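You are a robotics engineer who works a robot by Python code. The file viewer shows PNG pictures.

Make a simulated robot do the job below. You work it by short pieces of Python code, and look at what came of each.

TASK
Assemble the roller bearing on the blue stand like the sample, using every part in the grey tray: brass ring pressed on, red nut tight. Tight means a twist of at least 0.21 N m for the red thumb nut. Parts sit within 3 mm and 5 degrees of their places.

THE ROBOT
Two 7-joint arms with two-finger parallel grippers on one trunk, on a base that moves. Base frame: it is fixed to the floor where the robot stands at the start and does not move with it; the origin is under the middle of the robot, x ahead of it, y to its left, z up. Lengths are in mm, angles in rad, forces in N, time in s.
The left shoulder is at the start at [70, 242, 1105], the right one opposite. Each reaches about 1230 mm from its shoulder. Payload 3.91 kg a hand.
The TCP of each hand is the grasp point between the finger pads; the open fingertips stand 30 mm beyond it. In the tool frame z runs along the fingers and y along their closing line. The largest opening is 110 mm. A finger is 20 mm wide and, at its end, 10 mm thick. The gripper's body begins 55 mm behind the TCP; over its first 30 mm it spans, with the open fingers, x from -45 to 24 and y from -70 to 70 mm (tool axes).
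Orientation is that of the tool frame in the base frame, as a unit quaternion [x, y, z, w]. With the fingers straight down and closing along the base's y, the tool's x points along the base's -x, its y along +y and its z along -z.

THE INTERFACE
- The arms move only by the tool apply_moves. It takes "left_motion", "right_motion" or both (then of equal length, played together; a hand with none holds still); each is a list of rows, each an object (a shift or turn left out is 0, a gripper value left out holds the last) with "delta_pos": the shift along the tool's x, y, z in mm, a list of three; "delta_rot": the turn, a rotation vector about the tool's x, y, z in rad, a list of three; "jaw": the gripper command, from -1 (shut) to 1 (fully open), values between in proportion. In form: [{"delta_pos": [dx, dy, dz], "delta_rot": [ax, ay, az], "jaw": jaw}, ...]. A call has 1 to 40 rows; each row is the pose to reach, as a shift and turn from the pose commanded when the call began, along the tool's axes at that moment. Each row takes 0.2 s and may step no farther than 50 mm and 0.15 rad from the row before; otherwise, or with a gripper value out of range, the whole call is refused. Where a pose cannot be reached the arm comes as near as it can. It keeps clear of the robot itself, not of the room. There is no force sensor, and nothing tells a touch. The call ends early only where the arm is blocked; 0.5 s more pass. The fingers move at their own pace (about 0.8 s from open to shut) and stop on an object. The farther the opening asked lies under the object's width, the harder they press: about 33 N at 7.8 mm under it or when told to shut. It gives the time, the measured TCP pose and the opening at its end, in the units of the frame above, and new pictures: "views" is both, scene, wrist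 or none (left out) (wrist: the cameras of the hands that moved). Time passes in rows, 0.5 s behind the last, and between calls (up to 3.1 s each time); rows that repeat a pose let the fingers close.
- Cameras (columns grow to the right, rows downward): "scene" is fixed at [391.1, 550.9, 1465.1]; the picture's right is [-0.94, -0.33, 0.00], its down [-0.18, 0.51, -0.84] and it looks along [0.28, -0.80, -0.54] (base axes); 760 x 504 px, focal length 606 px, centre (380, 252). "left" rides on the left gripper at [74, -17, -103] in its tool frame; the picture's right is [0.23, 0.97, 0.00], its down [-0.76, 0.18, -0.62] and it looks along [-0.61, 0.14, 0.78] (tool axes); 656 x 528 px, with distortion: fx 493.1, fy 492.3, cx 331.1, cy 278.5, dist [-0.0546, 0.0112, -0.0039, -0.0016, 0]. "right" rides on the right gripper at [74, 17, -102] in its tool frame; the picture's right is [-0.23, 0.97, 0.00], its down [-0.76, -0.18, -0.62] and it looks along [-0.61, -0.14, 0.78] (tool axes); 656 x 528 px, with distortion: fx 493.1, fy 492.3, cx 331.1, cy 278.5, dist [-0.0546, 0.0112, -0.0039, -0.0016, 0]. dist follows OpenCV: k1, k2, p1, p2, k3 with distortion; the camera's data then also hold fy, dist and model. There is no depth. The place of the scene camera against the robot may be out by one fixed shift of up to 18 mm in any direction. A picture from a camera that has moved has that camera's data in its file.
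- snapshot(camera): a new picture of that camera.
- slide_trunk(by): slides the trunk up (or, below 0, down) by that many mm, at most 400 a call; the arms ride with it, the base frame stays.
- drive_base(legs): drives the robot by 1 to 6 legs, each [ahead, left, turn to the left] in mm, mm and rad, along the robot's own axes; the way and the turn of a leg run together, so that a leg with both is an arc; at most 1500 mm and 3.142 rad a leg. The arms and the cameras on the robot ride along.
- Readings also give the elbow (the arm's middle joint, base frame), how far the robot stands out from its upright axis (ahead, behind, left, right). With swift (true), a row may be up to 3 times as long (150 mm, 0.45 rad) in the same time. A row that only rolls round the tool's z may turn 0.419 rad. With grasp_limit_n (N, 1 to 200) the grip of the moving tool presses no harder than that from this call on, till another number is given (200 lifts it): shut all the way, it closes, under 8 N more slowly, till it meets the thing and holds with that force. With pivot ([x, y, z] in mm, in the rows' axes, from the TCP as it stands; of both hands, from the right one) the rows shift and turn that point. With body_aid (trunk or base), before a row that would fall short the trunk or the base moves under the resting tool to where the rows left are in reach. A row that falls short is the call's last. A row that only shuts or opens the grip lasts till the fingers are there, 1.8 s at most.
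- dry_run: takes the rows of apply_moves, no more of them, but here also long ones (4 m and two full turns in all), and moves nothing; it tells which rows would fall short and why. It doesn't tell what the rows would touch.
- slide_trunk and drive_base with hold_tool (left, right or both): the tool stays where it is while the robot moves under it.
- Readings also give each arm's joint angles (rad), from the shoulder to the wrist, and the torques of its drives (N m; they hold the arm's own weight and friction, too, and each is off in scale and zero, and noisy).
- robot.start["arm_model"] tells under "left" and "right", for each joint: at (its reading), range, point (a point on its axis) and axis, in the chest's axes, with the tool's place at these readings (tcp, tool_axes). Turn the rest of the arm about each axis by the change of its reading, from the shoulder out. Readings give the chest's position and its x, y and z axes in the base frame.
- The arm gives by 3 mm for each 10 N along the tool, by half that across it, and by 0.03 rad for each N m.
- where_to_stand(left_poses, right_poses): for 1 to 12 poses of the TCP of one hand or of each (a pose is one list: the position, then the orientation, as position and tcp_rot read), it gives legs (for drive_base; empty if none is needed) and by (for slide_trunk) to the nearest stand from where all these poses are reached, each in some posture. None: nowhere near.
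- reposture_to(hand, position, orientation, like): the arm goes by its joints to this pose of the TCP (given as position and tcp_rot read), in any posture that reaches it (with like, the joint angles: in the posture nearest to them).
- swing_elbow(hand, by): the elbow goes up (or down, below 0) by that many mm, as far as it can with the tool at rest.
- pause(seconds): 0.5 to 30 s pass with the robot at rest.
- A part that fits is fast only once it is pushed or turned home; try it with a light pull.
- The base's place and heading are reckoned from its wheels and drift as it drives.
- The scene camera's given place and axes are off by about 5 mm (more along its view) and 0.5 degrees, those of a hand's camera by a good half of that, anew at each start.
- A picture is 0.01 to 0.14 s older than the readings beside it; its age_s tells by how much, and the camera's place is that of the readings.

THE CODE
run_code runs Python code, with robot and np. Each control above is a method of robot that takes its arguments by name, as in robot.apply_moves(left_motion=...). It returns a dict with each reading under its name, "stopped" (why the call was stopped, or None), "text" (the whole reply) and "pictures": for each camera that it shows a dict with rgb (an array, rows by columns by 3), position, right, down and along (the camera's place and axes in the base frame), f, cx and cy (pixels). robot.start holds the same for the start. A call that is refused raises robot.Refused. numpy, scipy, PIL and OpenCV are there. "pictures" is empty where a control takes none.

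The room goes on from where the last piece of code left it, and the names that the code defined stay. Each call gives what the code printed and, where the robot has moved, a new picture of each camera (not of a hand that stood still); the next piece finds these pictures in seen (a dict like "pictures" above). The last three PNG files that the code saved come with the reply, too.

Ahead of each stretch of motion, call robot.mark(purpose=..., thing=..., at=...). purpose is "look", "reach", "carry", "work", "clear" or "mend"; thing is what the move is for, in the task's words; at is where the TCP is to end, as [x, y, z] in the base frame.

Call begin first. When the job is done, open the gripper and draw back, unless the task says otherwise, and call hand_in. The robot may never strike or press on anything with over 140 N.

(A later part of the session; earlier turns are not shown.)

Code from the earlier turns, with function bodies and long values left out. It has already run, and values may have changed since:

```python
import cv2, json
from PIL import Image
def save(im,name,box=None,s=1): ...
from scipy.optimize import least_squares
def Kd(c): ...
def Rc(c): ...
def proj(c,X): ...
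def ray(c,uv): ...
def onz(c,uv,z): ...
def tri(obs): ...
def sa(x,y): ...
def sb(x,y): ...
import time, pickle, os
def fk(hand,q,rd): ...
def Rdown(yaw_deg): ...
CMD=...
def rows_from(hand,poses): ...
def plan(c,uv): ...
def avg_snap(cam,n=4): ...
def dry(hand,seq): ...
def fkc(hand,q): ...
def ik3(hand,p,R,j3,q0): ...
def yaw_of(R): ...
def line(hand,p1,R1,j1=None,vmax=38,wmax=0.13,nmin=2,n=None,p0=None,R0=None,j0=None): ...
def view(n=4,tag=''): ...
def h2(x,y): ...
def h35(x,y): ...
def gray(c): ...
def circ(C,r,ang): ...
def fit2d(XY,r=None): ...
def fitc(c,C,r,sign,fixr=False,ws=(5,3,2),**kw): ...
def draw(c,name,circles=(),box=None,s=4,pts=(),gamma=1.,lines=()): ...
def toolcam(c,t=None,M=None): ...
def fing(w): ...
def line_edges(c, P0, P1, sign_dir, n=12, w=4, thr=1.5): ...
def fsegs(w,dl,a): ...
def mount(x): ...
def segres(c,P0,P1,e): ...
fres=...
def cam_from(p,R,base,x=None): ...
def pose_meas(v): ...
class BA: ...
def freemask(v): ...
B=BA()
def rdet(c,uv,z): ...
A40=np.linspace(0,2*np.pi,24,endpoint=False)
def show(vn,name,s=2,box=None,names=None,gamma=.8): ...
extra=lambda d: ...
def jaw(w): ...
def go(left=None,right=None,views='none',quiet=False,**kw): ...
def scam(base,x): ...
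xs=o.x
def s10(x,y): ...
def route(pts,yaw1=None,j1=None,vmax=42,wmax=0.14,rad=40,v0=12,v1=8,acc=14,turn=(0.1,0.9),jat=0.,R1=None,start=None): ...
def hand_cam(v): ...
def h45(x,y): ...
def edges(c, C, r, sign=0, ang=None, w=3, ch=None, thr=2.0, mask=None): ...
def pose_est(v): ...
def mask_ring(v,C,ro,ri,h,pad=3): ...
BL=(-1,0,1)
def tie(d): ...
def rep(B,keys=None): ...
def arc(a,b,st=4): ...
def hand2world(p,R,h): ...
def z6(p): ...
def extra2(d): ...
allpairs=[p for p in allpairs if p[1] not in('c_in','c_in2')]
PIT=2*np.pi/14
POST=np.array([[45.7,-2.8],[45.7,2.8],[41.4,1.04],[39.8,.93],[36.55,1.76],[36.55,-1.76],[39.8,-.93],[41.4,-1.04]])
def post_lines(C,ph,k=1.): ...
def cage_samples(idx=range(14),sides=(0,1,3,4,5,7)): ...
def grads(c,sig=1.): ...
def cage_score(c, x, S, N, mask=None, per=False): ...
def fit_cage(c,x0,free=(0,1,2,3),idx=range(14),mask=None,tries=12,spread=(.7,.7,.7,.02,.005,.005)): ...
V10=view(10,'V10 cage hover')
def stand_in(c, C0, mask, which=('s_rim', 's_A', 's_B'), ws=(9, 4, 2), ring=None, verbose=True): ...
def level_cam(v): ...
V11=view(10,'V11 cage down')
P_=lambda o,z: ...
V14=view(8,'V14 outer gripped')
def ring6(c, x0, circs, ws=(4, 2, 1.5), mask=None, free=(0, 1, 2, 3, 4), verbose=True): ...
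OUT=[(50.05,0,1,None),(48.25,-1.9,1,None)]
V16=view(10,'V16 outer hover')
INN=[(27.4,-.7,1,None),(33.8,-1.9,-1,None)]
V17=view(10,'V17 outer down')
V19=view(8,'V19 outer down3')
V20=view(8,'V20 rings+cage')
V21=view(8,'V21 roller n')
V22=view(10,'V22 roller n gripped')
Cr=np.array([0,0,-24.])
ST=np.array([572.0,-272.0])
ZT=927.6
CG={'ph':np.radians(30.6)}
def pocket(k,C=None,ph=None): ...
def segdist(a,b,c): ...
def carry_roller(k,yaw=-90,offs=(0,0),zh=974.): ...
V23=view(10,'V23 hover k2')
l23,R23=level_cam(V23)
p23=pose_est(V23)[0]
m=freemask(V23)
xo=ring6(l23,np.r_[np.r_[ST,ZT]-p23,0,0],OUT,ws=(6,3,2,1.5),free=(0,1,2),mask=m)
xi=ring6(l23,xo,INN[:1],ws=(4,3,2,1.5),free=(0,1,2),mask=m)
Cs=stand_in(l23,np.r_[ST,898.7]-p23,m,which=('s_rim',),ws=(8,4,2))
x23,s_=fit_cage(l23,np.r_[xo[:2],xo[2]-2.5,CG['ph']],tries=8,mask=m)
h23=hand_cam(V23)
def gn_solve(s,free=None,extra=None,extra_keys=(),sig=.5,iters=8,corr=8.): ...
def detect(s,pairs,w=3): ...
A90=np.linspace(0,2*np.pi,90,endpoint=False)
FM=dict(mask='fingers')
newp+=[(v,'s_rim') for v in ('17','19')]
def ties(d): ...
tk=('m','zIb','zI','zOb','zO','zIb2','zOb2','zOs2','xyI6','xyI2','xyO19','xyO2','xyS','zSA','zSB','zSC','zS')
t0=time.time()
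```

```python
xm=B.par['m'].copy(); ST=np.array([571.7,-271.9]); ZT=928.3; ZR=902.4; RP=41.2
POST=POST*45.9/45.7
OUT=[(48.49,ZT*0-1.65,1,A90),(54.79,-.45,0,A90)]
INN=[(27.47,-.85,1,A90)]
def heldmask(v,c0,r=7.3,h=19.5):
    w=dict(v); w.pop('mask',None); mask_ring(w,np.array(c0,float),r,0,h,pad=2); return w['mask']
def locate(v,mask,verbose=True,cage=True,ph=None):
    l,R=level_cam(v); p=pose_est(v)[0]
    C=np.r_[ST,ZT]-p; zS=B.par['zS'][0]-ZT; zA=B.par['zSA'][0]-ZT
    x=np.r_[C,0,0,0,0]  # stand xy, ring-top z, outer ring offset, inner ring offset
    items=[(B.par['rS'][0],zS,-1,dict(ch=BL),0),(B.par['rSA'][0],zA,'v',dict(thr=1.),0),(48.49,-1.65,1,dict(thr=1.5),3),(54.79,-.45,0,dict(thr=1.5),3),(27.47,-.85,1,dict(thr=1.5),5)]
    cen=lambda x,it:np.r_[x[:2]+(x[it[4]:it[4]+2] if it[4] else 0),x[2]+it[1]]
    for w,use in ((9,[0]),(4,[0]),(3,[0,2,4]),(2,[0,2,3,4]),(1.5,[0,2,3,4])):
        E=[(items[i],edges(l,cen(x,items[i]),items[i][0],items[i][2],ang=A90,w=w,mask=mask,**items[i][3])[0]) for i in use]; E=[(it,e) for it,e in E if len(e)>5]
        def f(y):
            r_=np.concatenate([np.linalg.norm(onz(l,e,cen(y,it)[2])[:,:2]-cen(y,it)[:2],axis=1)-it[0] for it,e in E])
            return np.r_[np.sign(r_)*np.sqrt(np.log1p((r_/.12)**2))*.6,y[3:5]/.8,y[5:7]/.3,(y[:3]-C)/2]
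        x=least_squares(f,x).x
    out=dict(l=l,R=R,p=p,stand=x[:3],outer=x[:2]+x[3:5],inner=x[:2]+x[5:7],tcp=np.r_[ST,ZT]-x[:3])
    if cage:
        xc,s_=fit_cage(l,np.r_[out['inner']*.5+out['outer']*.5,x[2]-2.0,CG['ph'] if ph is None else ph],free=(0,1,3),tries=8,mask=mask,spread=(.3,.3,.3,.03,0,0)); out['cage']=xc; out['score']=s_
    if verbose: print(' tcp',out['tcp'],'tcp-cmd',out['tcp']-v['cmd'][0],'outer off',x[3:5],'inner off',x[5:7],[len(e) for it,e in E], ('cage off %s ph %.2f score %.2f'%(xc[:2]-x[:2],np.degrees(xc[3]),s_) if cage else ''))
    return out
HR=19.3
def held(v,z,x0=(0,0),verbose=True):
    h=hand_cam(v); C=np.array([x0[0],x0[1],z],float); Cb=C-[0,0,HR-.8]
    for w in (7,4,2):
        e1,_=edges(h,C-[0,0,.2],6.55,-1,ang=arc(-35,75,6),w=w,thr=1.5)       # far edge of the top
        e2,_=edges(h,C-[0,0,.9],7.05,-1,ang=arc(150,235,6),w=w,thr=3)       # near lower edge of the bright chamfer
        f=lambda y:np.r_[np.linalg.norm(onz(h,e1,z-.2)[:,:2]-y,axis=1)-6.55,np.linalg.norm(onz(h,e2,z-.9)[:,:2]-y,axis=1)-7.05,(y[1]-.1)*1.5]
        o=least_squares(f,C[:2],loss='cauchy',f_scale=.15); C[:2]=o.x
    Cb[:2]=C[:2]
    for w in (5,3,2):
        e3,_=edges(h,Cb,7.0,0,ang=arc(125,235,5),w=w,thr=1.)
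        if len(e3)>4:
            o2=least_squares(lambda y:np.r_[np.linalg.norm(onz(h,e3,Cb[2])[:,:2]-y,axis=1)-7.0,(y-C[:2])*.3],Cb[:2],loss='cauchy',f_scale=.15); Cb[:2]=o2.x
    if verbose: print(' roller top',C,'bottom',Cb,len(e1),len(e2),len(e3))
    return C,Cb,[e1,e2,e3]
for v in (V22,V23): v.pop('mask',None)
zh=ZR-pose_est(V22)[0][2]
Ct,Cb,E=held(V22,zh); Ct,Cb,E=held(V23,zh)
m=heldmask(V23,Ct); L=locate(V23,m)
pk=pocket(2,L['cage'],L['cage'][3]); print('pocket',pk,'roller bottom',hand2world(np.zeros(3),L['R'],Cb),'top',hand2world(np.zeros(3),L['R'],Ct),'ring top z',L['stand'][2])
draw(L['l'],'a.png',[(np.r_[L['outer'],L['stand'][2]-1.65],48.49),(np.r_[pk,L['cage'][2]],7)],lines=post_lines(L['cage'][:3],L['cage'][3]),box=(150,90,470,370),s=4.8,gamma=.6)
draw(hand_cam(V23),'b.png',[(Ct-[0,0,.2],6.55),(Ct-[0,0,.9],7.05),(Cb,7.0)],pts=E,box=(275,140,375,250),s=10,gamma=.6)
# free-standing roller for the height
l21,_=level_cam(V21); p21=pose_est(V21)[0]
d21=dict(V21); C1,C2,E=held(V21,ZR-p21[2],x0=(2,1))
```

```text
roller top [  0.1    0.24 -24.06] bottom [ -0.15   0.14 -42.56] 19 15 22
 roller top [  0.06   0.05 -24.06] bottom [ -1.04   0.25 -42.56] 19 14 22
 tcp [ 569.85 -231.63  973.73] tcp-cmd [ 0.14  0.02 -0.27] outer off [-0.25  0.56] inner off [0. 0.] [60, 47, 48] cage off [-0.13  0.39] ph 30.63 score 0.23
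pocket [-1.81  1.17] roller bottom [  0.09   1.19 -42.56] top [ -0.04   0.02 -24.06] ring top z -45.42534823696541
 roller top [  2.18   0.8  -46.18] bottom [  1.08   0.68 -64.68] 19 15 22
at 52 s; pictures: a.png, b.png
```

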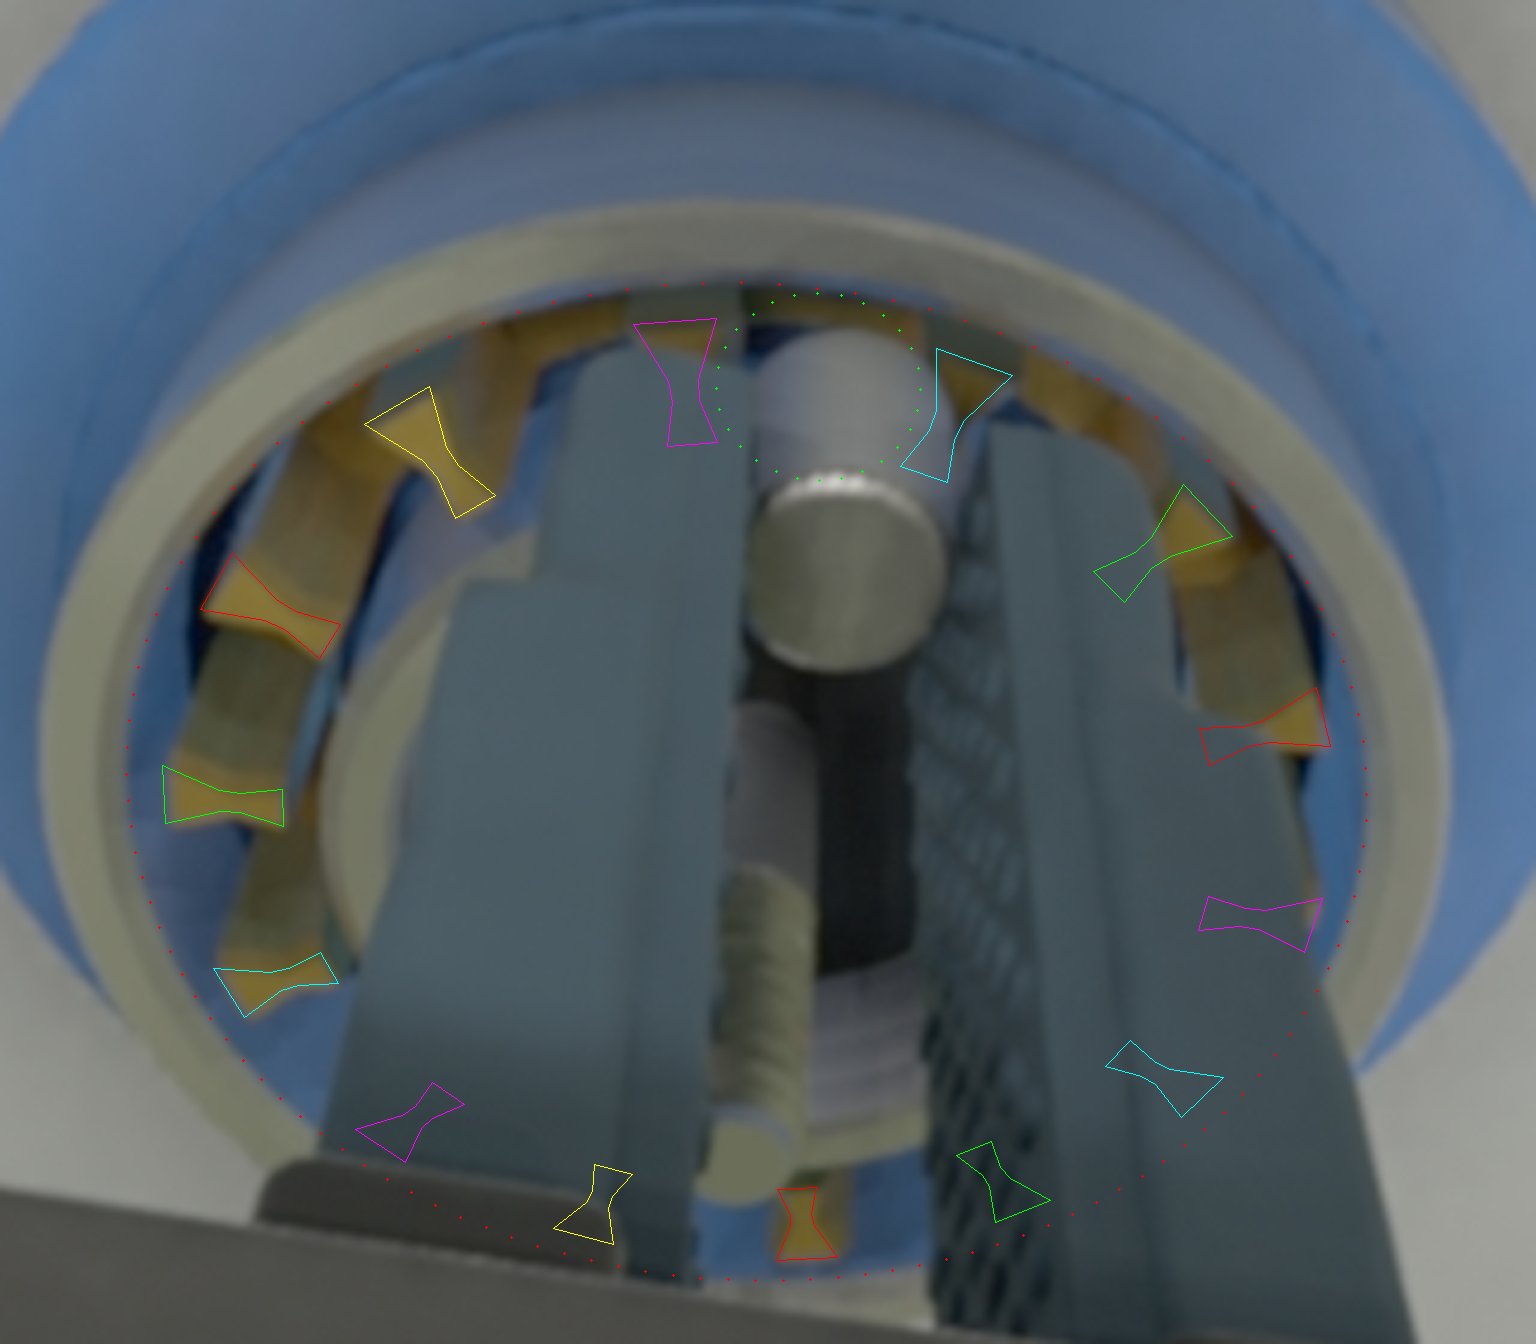

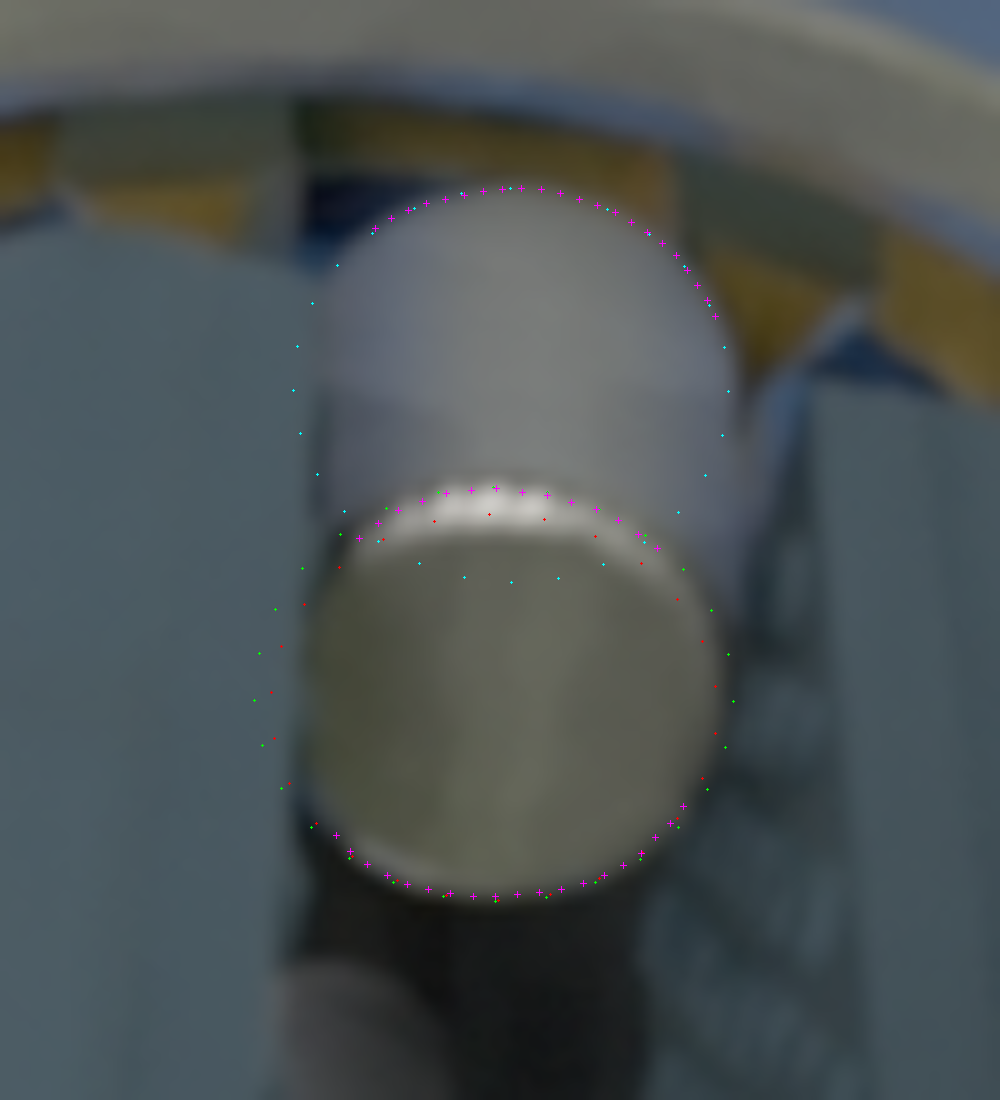

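```python
HR=20.0
p0=CMD['left'][0].copy(); Rg=CMD['left'][1]; d=np.array([-1.85,.6,0])
r=go([(p0+d*a+[0,0,-z],Rg,None) for a,z in ((1,1.5),(1,5.5),(1,10.5),(1,14.3))])
```

```text
t 53.5 pos [568.0, -231.8, 961.3] err [ 0.14 -0.75  1.6 ] rot err mrad [0.  5.7 0. ] w 12.8 
  q [1.618, 0.117, -1.513, 1.868, 1.628, -1.614, 0.185] tq [44.67, 1.38, 15.51, 0.53, 0.1, -0.5, 0.06] elb [607.5, 268.4, 1134.1]
at 54 s; pictures: scene, left
```

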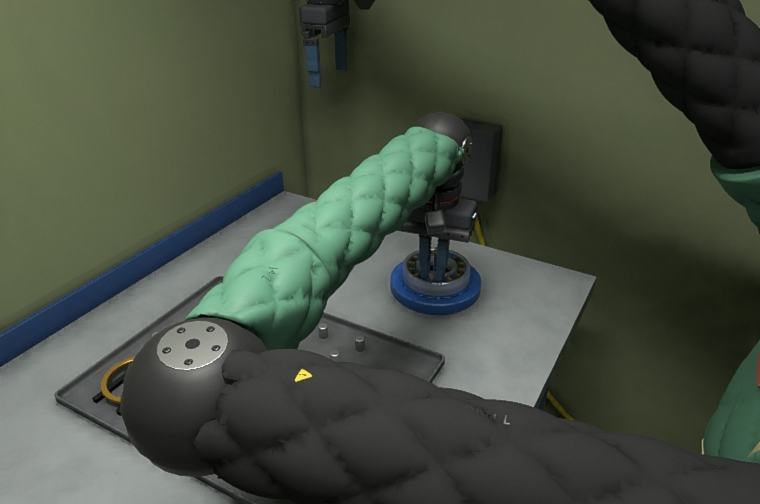

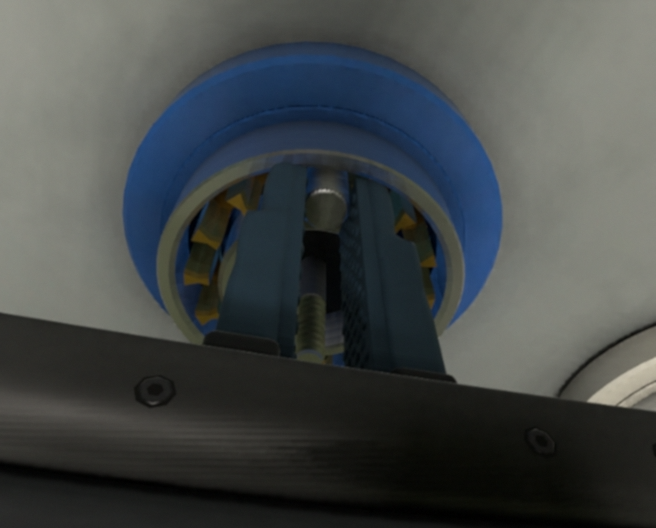

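```python
V24=view(8,'V24 in k2'); Ct,Cb,E=held(V24,zh); m=heldmask(V24,Ct); L=locate(V24,m)
pk=pocket(2,L['cage'],L['cage'][3]); print('pocket',pk,'top',hand2world(np.zeros(3),L['R'],Ct),'ring top z',L['stand'][2])
draw(L['l'],'a.png',box=(150,90,470,370),s=4.8,gamma=.6)
```

```text
roller top [  0.17   0.2  -24.06] bottom [  1.43  -0.48 -43.26] 16 15 17
 tcp [ 567.48 -230.77  961.87] tcp-cmd [-0.37  0.28  2.17] outer off [-0.21  1.16] inner off [0. 0.] [60, 34, 48] cage off [-2.68  1.91] ph 33.44 score 0.10
pocket [-4.   1.6] top [  0.09  -0.19 -24.06] ring top z -33.566938101434744
at 54 s; pictures: a.png
```

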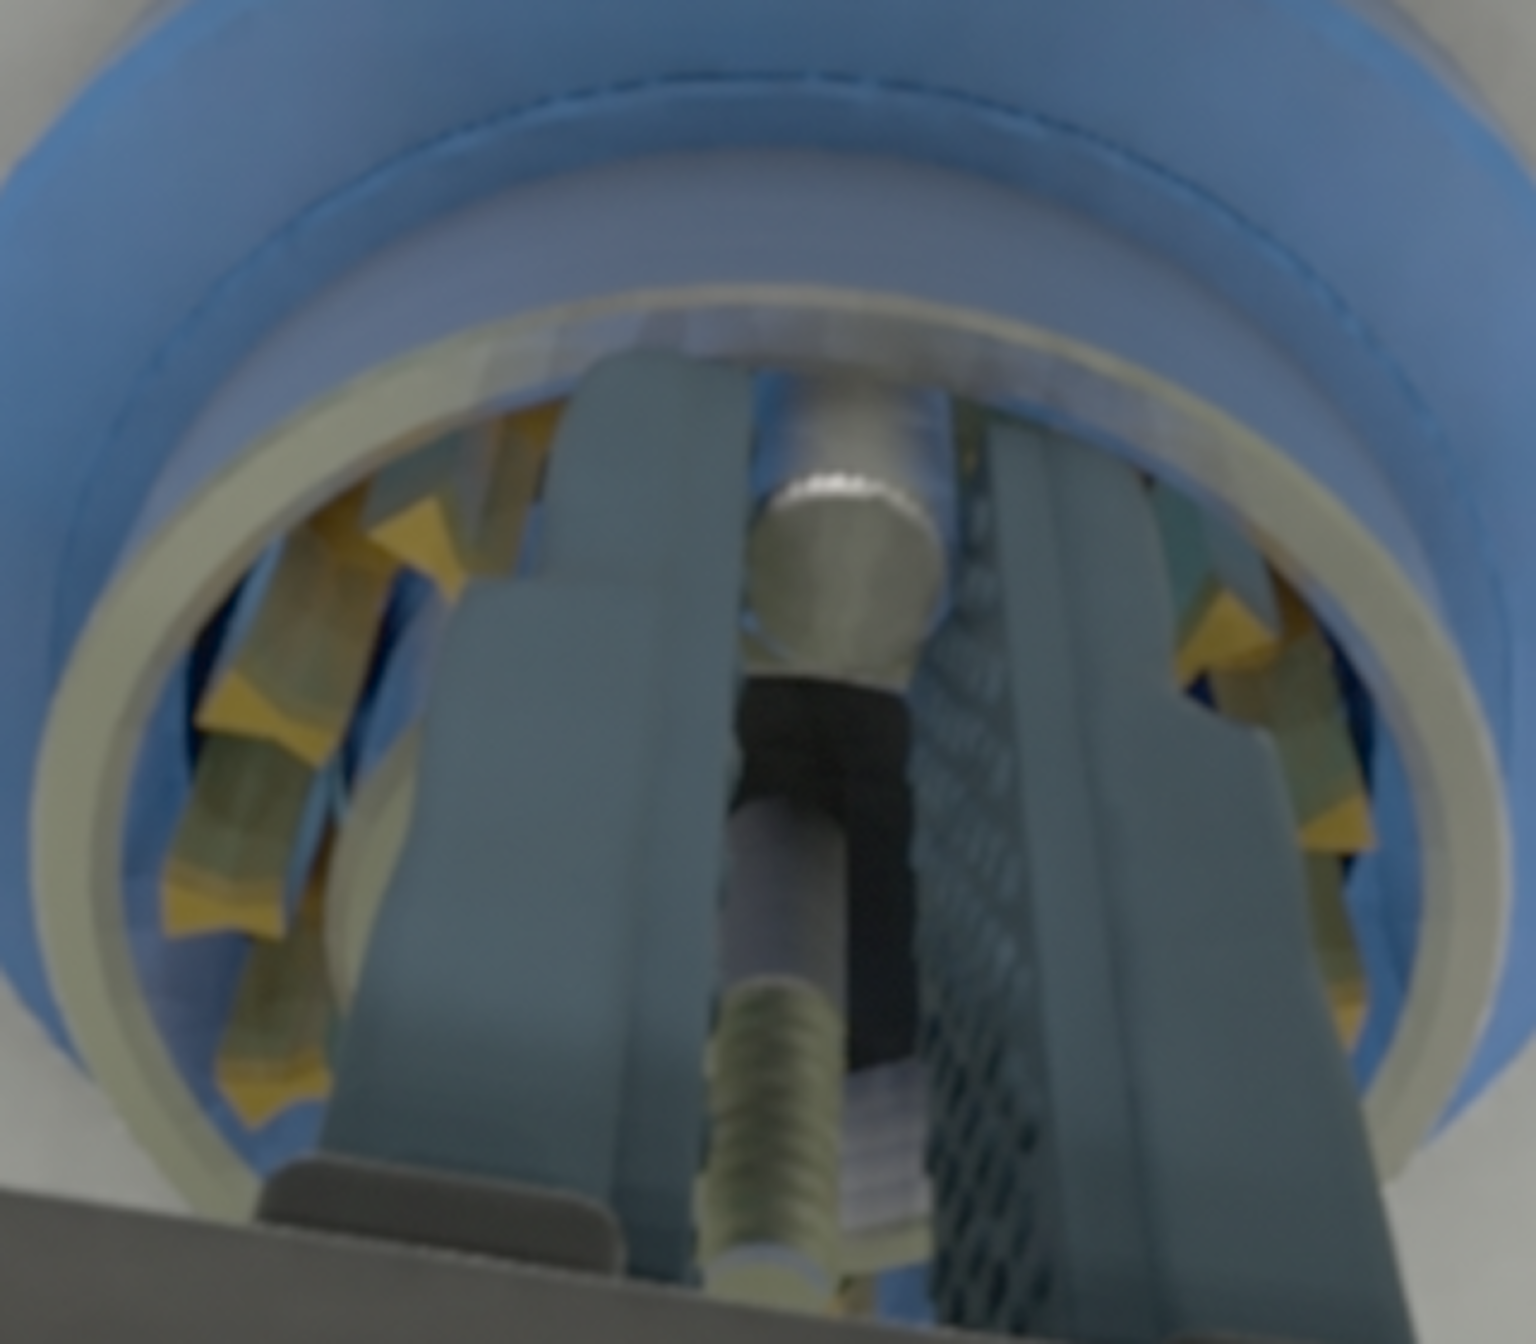

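```python
p0=CMD['left'][0].copy(); Rg=CMD['left'][1]
robot.mark(purpose='clear',thing='roller',at=(p0+[0,0,25]).tolist())
r=go([(p0,Rg,jaw(26)),(p0+[0,0,8],Rg,None),(p0+[0,3,24],Rg,None)])
```

```text
t 54.8 pos [566.5, -225.6, 984.1] err [-1.36  2.45  0.4 ] rot err mrad [ 1.4 -1.4  2.8] w 25.9 
  q [1.641, 0.12, -1.491, 1.873, 1.649, -1.639, 0.187] tq [47.23, 1.01, 19.02, 0.53, 0.18, -0.08, 0.01] elb [610.1, 270.2, 1144.3]
at 55 s; pictures: scene, left
```

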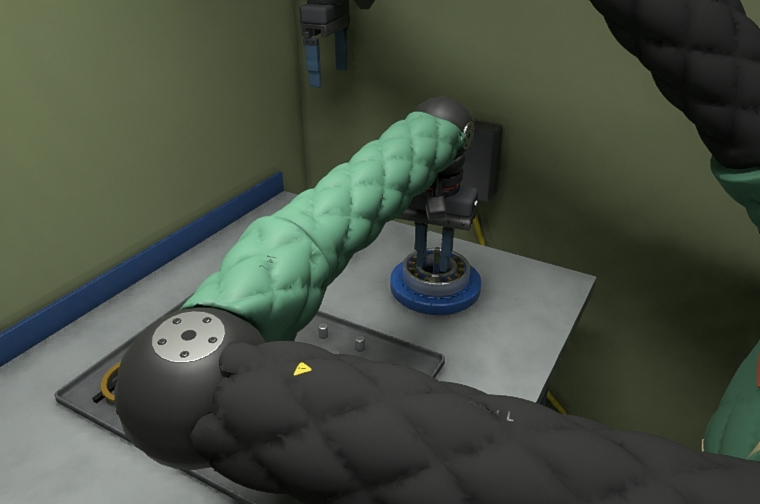

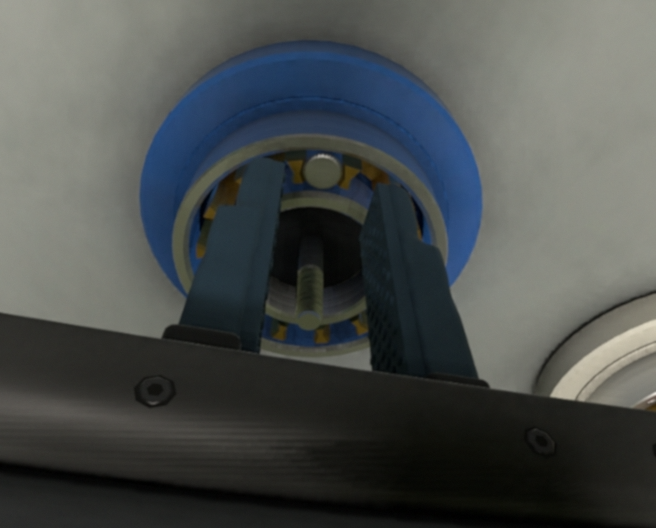

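```python
V25=view(8,'V25 after k2'); L=locate(V25,freemask(V25))
pk=pocket(2,L['cage'],L['cage'][3]); zt=L['stand'][2]
draw(L['l'],'a.png',[(np.r_[pk,zt-3.5],6.3)],box=(170,70,470,330),s=5,gamma=.6)
S7,_=avg_snap('scene',8); draw(scam(S7,xs),'b.png',box=(385,225,490,320),s=10,gamma=.7)
```

```text
tcp [ 567.06 -226.21  984.8 ] tcp-cmd [-0.79  1.84  1.1 ] outer off [-0.11  1.22] inner off [0.07 0.27] [63, 26, 39, 27] cage off [-0.34  0.17] ph 31.05 score 0.27
at 55 s; pictures: a.png, b.png
```

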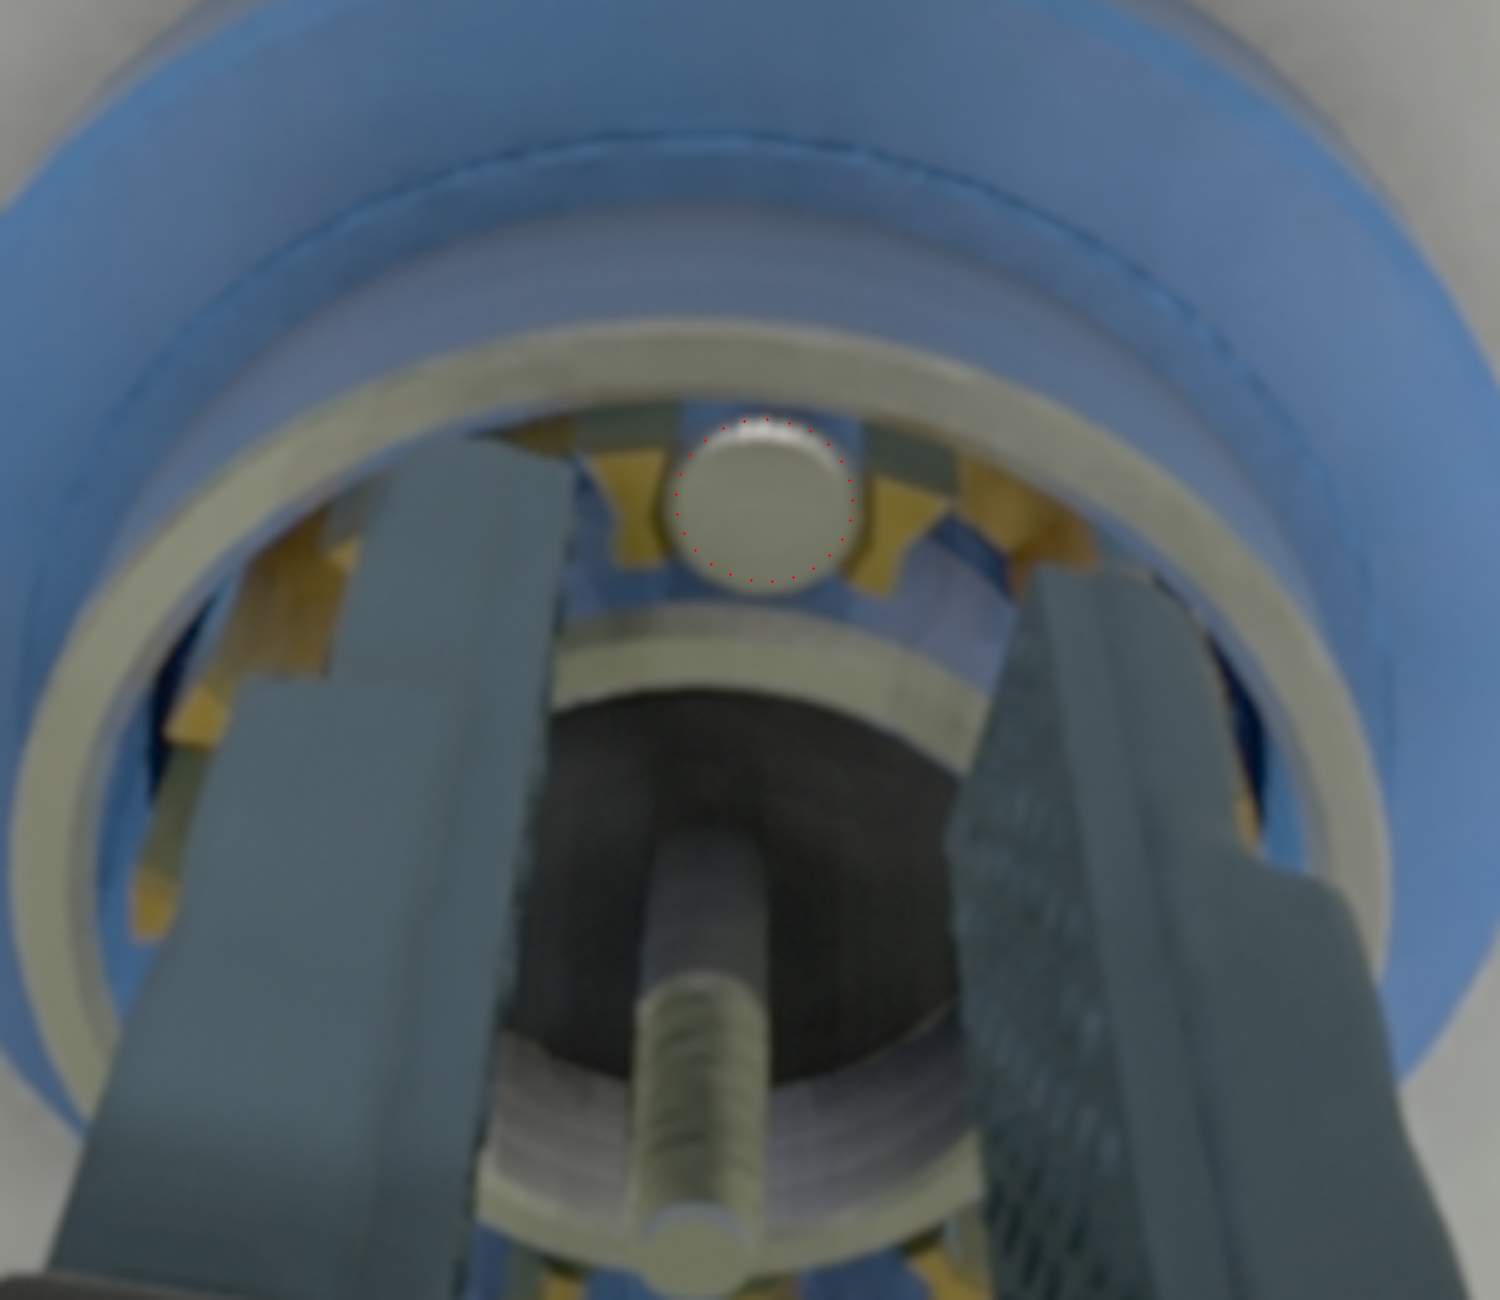

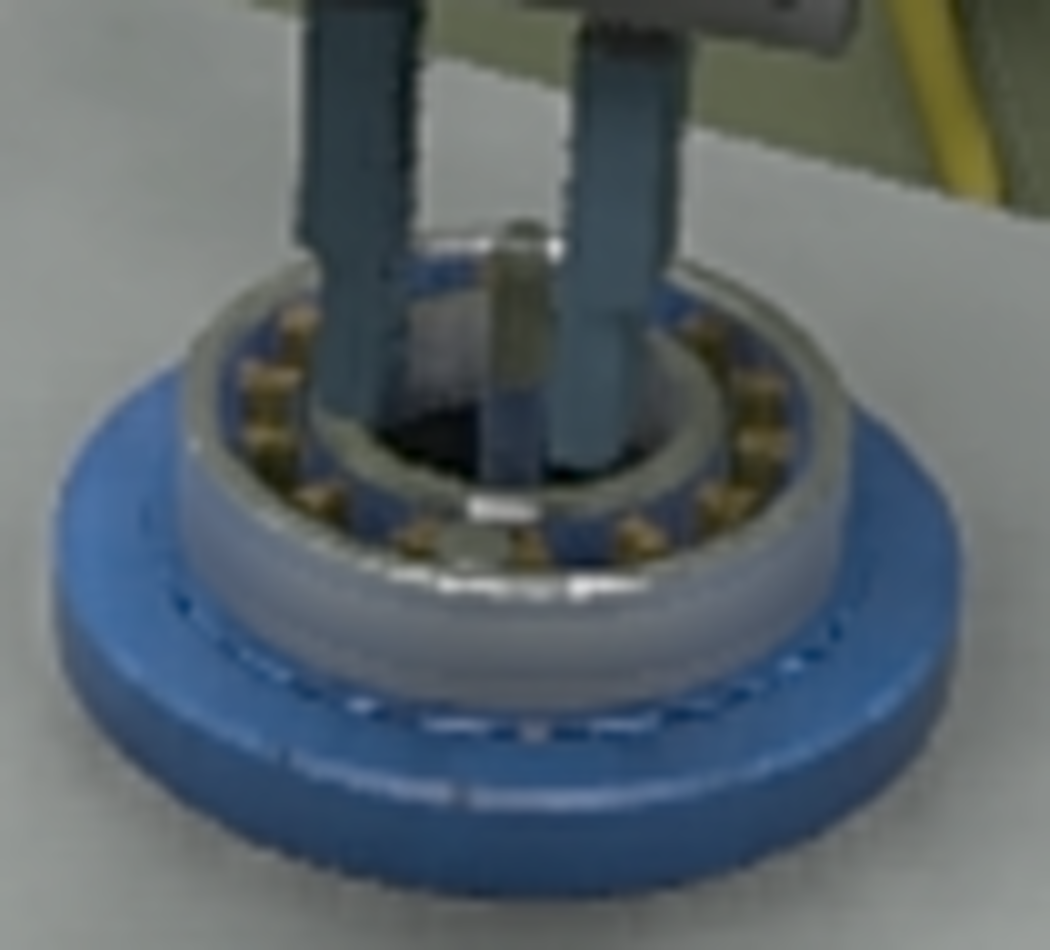

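```python
RXY={k:B.par['xy'+k].copy() for k in 'abcdefghijklm'}
CG['ph']=np.radians(30.8); DONE=[2]
def fetch(name,yaw=-90,wopen=26,grip=7.):
    xy=RXY[name]+np.array([.7 if RXY[name][0]<720 else 0,0]); z=ZR+30-grip+.3; p0=CMD['left'][0]
    robot.mark(purpose='reach',thing='roller',at=[xy[0],xy[1],z])
    pts=[[xy[0],xy[1],975],[xy[0],xy[1],z]]
    if segdist(p0,xy,ST)<42 and p0[2]<998: pts=[[p0[0],p0[1],1008]]+[[xy[0],xy[1],985],[xy[0],xy[1],z]]
    path=route(pts,yaw1=yaw,j1=jaw(wopen),vmax=46,rad=18,v0=14,v1=3.5,acc=11,turn=(.1,.7))
    path+=[(path[-1][0],path[-1][1],jaw(8.5))]
    r=go(path); return r
r=fetch('a')
```

```text
t 57.3 pos [633.4, -84.3, 925.1] err [-1.68  1.06 -0.6 ] rot err mrad [1.4 1.4 1.4] w 12.7 
  q [1.576, 0.391, -1.541, 1.96, 1.576, -1.6, -0.002] tq [47.63, 0.33, 18.52, 1.73, 0.02, 0.08, 0.05] elb [582.7, 414.6, 1108.3]
at 57 s; pictures: scene, left
```

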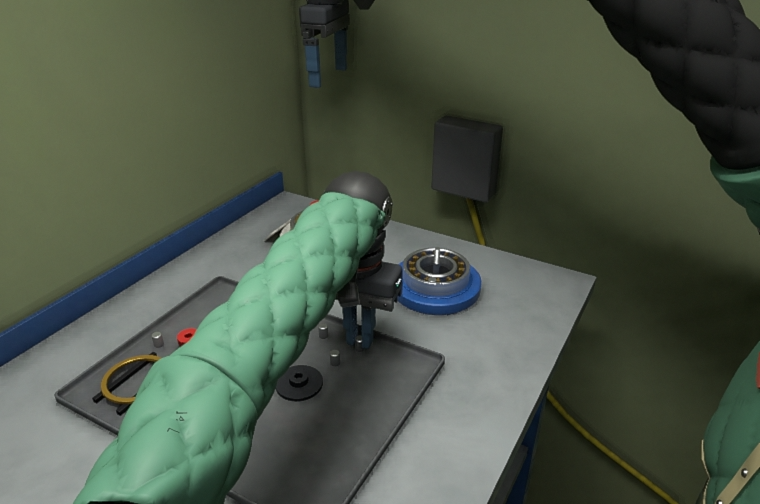

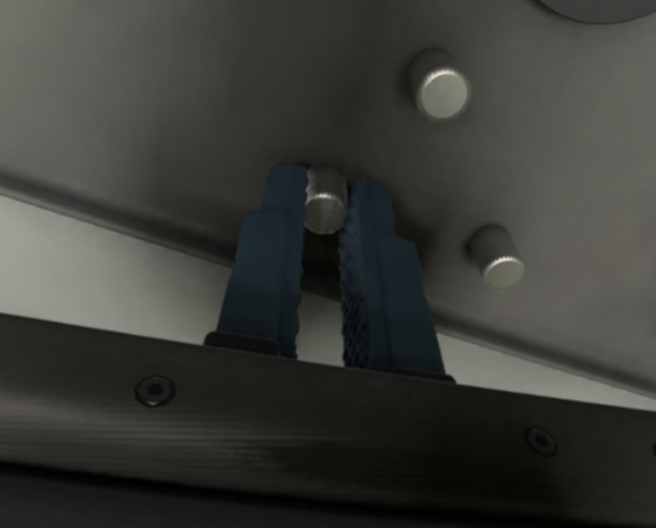

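```python
HS={}
def after_pick():
    v=view(6,'picked'); z=ZR-pose_est(v)[0][2]; Ct,Cb,E=held(v,z); HS.update(z=z,Ct=Ct,v=v,w=v['w']); print(' opening',v['w'],'z in hand',round(z,2))
    return Ct
def to_hover(k,yaw=-90):
    off=(Rdown(yaw)*Rdown(0).inv()).apply(HS['Ct']+[-.5,0,0])[:2]
    return carry_roller(k,yaw,offs=off,zh=ZT+3-HS['z']+HR)
BIAS=np.array([.3,-.2,0])
after_pick(); r=to_hover(9)
```

```text
roller top [  1.06   0.08 -22.92] bottom [  0.16   0.18 -42.12] 19 14 20
 opening 12.7 z in hand -22.92
t 59.8 pos [574.6, -311.0, 972.9] err [-0.97  1.58 -1.32] rot err mrad [1.4 1.4 1.4] w 12.7 
  q [1.637, -0.031, -1.51, 1.703, 1.634, -1.623, 0.168] tq [47.78, 2.34, 19.37, 0.61, 0.12, -0.01, 0.0] elb [609.1, 188.1, 1142.6]
at 60 s; pictures: scene, left
```

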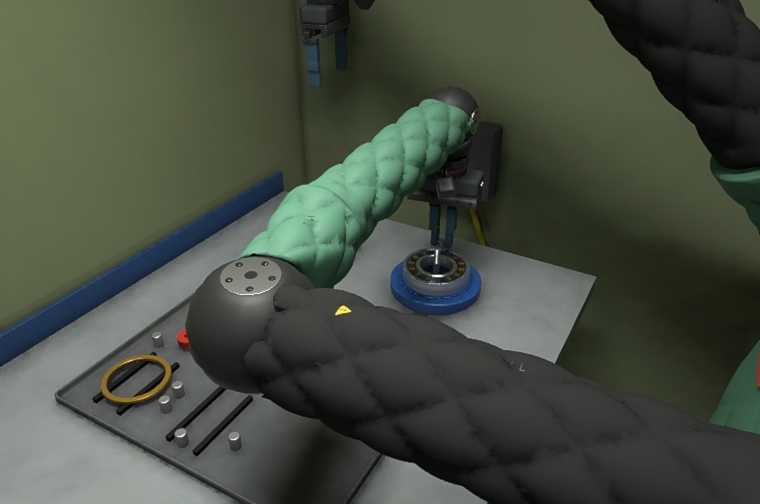

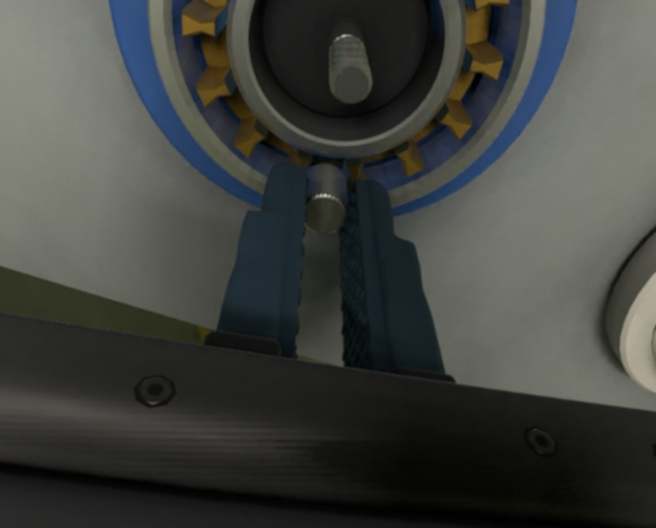

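```python
def at_hover(k,pic=True):
    v=view(8,'hover%d'%k); Ct,Cb,E=held(v,HS['z'],x0=HS['Ct'][:2]); m=heldmask(v,Ct); L=locate(v,m)
    cg=L['cage']; pk=pocket(k,cg,cg[3]); a=cg[3]+(k+.5)*PIT; er=np.array([np.cos(a),np.sin(a)])
    mid=((L['outer']@er+48.49)+(L['inner']@er+33.9))/2; gap=(L['outer']-L['inner'])@er+14.6
    t=hand2world(np.zeros(3),L['R'],Ct); b=hand2world(np.zeros(3),L['R'],Cb); rb=t[:2]*.25+b[:2]*.75
    d=pk-rb; print(' pocket',pk,'gap %.2f'%gap,'gap mid - pocket %.2f'%(mid-pk@er),'roller top',t[:2],'bottom',b[:2],'-> shift',d,'ring top z %.2f'%L['stand'][2])
    HS.update(L=L,d=d,k=k,hv=v,er=er)
    if pic:
        A=draw(L['l'],None,[(np.r_[L['outer'],L['stand'][2]-1.65],48.49),(np.r_[pk,cg[2]],7),(b,7.0),(t-[0,0,.2],6.55)],lines=post_lines(cg[:3],cg[3]),box=(lambda q:(q[0]-185,q[1]-150,q[0]+185,q[1]+150))(proj(L['l'],L['stand'])[0]),s=4,gamma=.6)
        Image.fromarray(A).save('a.png')
    return d
d=at_hover(9)
```

```text
roller top [  1.17   0.   -22.92] bottom [  0.38  -0.1  -42.12] 13 13 22
 tcp [ 574.37 -311.8   973.99] tcp-cmd [-1.2   0.78 -0.24] outer off [-0.15  1.14] inner off [0.01 0.16] [34, 37, 36, 57] cage off [-0.08  0.2 ] ph 31.17 score 0.41
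 pocket [ 1.17 -0.91] gap 13.60 gap mid - pocket -0.45 roller top [-0.01 -1.13] bottom [-0.12 -0.3 ] -> shift [ 1.26 -0.4 ] ring top z -45.69
at 60 s; pictures: a.png
```

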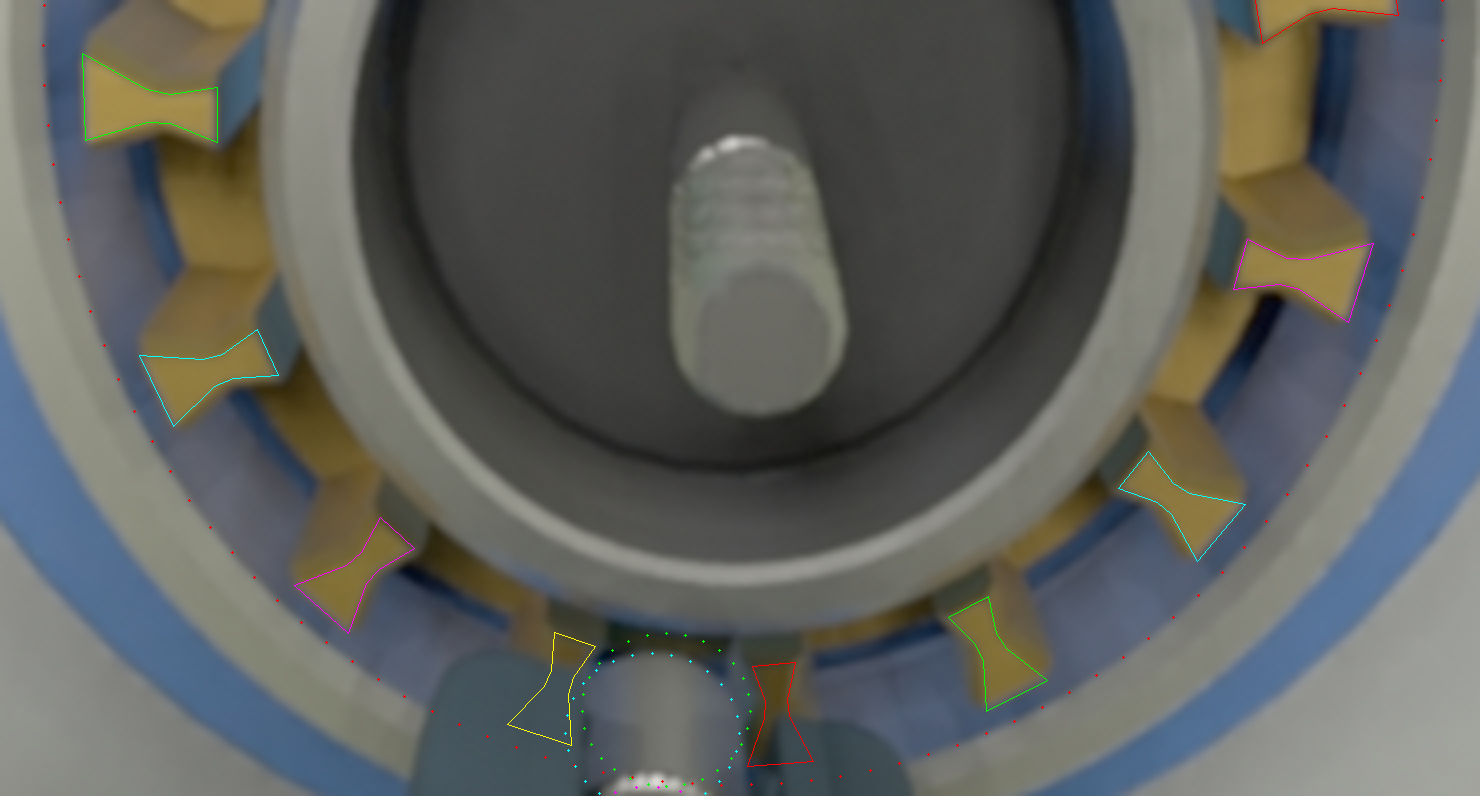

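```python
def insert(d,clear=3.5):
    p0=CMD['left'][0].copy(); Rg=CMD['left'][1]; D=-HS['L']['stand'][2]-30-clear; d=np.r_[d,0]
    return [(p0+d+[0,0,-D*a],Rg,None) for a in (.1,.38,.72,1)]
r=go(insert(d))
```

```text
t 60.9 pos [574.6, -312.4, 961.3] err [-2.23  0.59 -0.74] rot err mrad [ 2.8 -0.   1.4] w 12.7 
  q [1.625, -0.031, -1.52, 1.703, 1.621, -1.614, 0.166] tq [46.55, 0.2, 19.12, 1.01, 0.15, 0.29, 0.05] elb [607.2, 188.0, 1135.0]
at 61 s; pictures: scene, left
```

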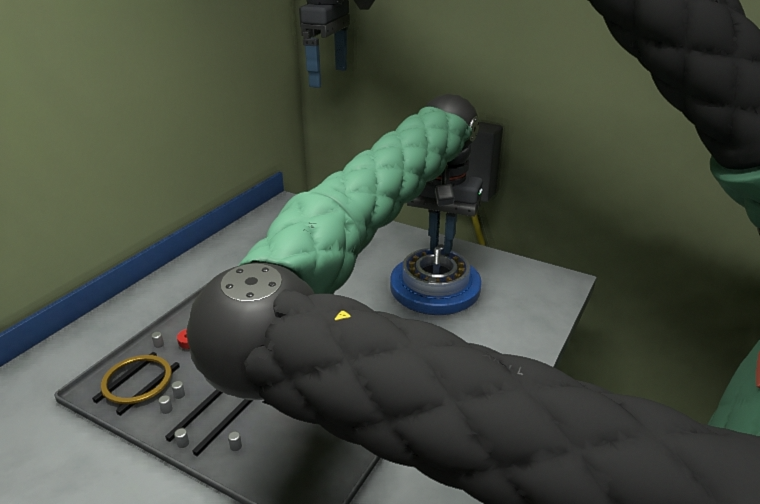

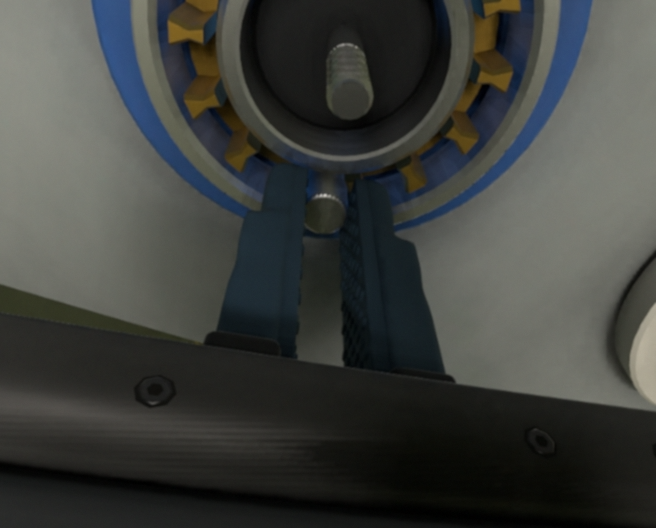

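```python
d2=at_hover(9)
S7,_=avg_snap('scene',8); draw(scam(S7,xs),'b.png',box=(395,205,490,290),s=12,gamma=.7)
draw(hand_cam(HS['hv']),'c.png',box=(250,120,410,270),s=8,gamma=.6,lines=fing(12.7+2*xm[6]))
```

```text
roller top [  1.11   0.09 -22.92] bottom [  1.29   0.29 -42.12] 19 14 11
 tcp [ 575.03 -312.27  962.04] tcp-cmd [-1.8   0.71 -0.  ] outer off [-0.17  1.  ] inner off [-0.04  0.1 ] [33, 37, 35, 59] cage off [-0.26  0.07] ph 30.93 score 0.40
 pocket [ 0.15 -0.59] gap 13.70 gap mid - pocket -0.47 roller top [ 0.09 -1.03] bottom [ 0.29 -1.15] -> shift [-0.09  0.53] ring top z -33.74
at 61 s; pictures: a.png, b.png, c.png
```

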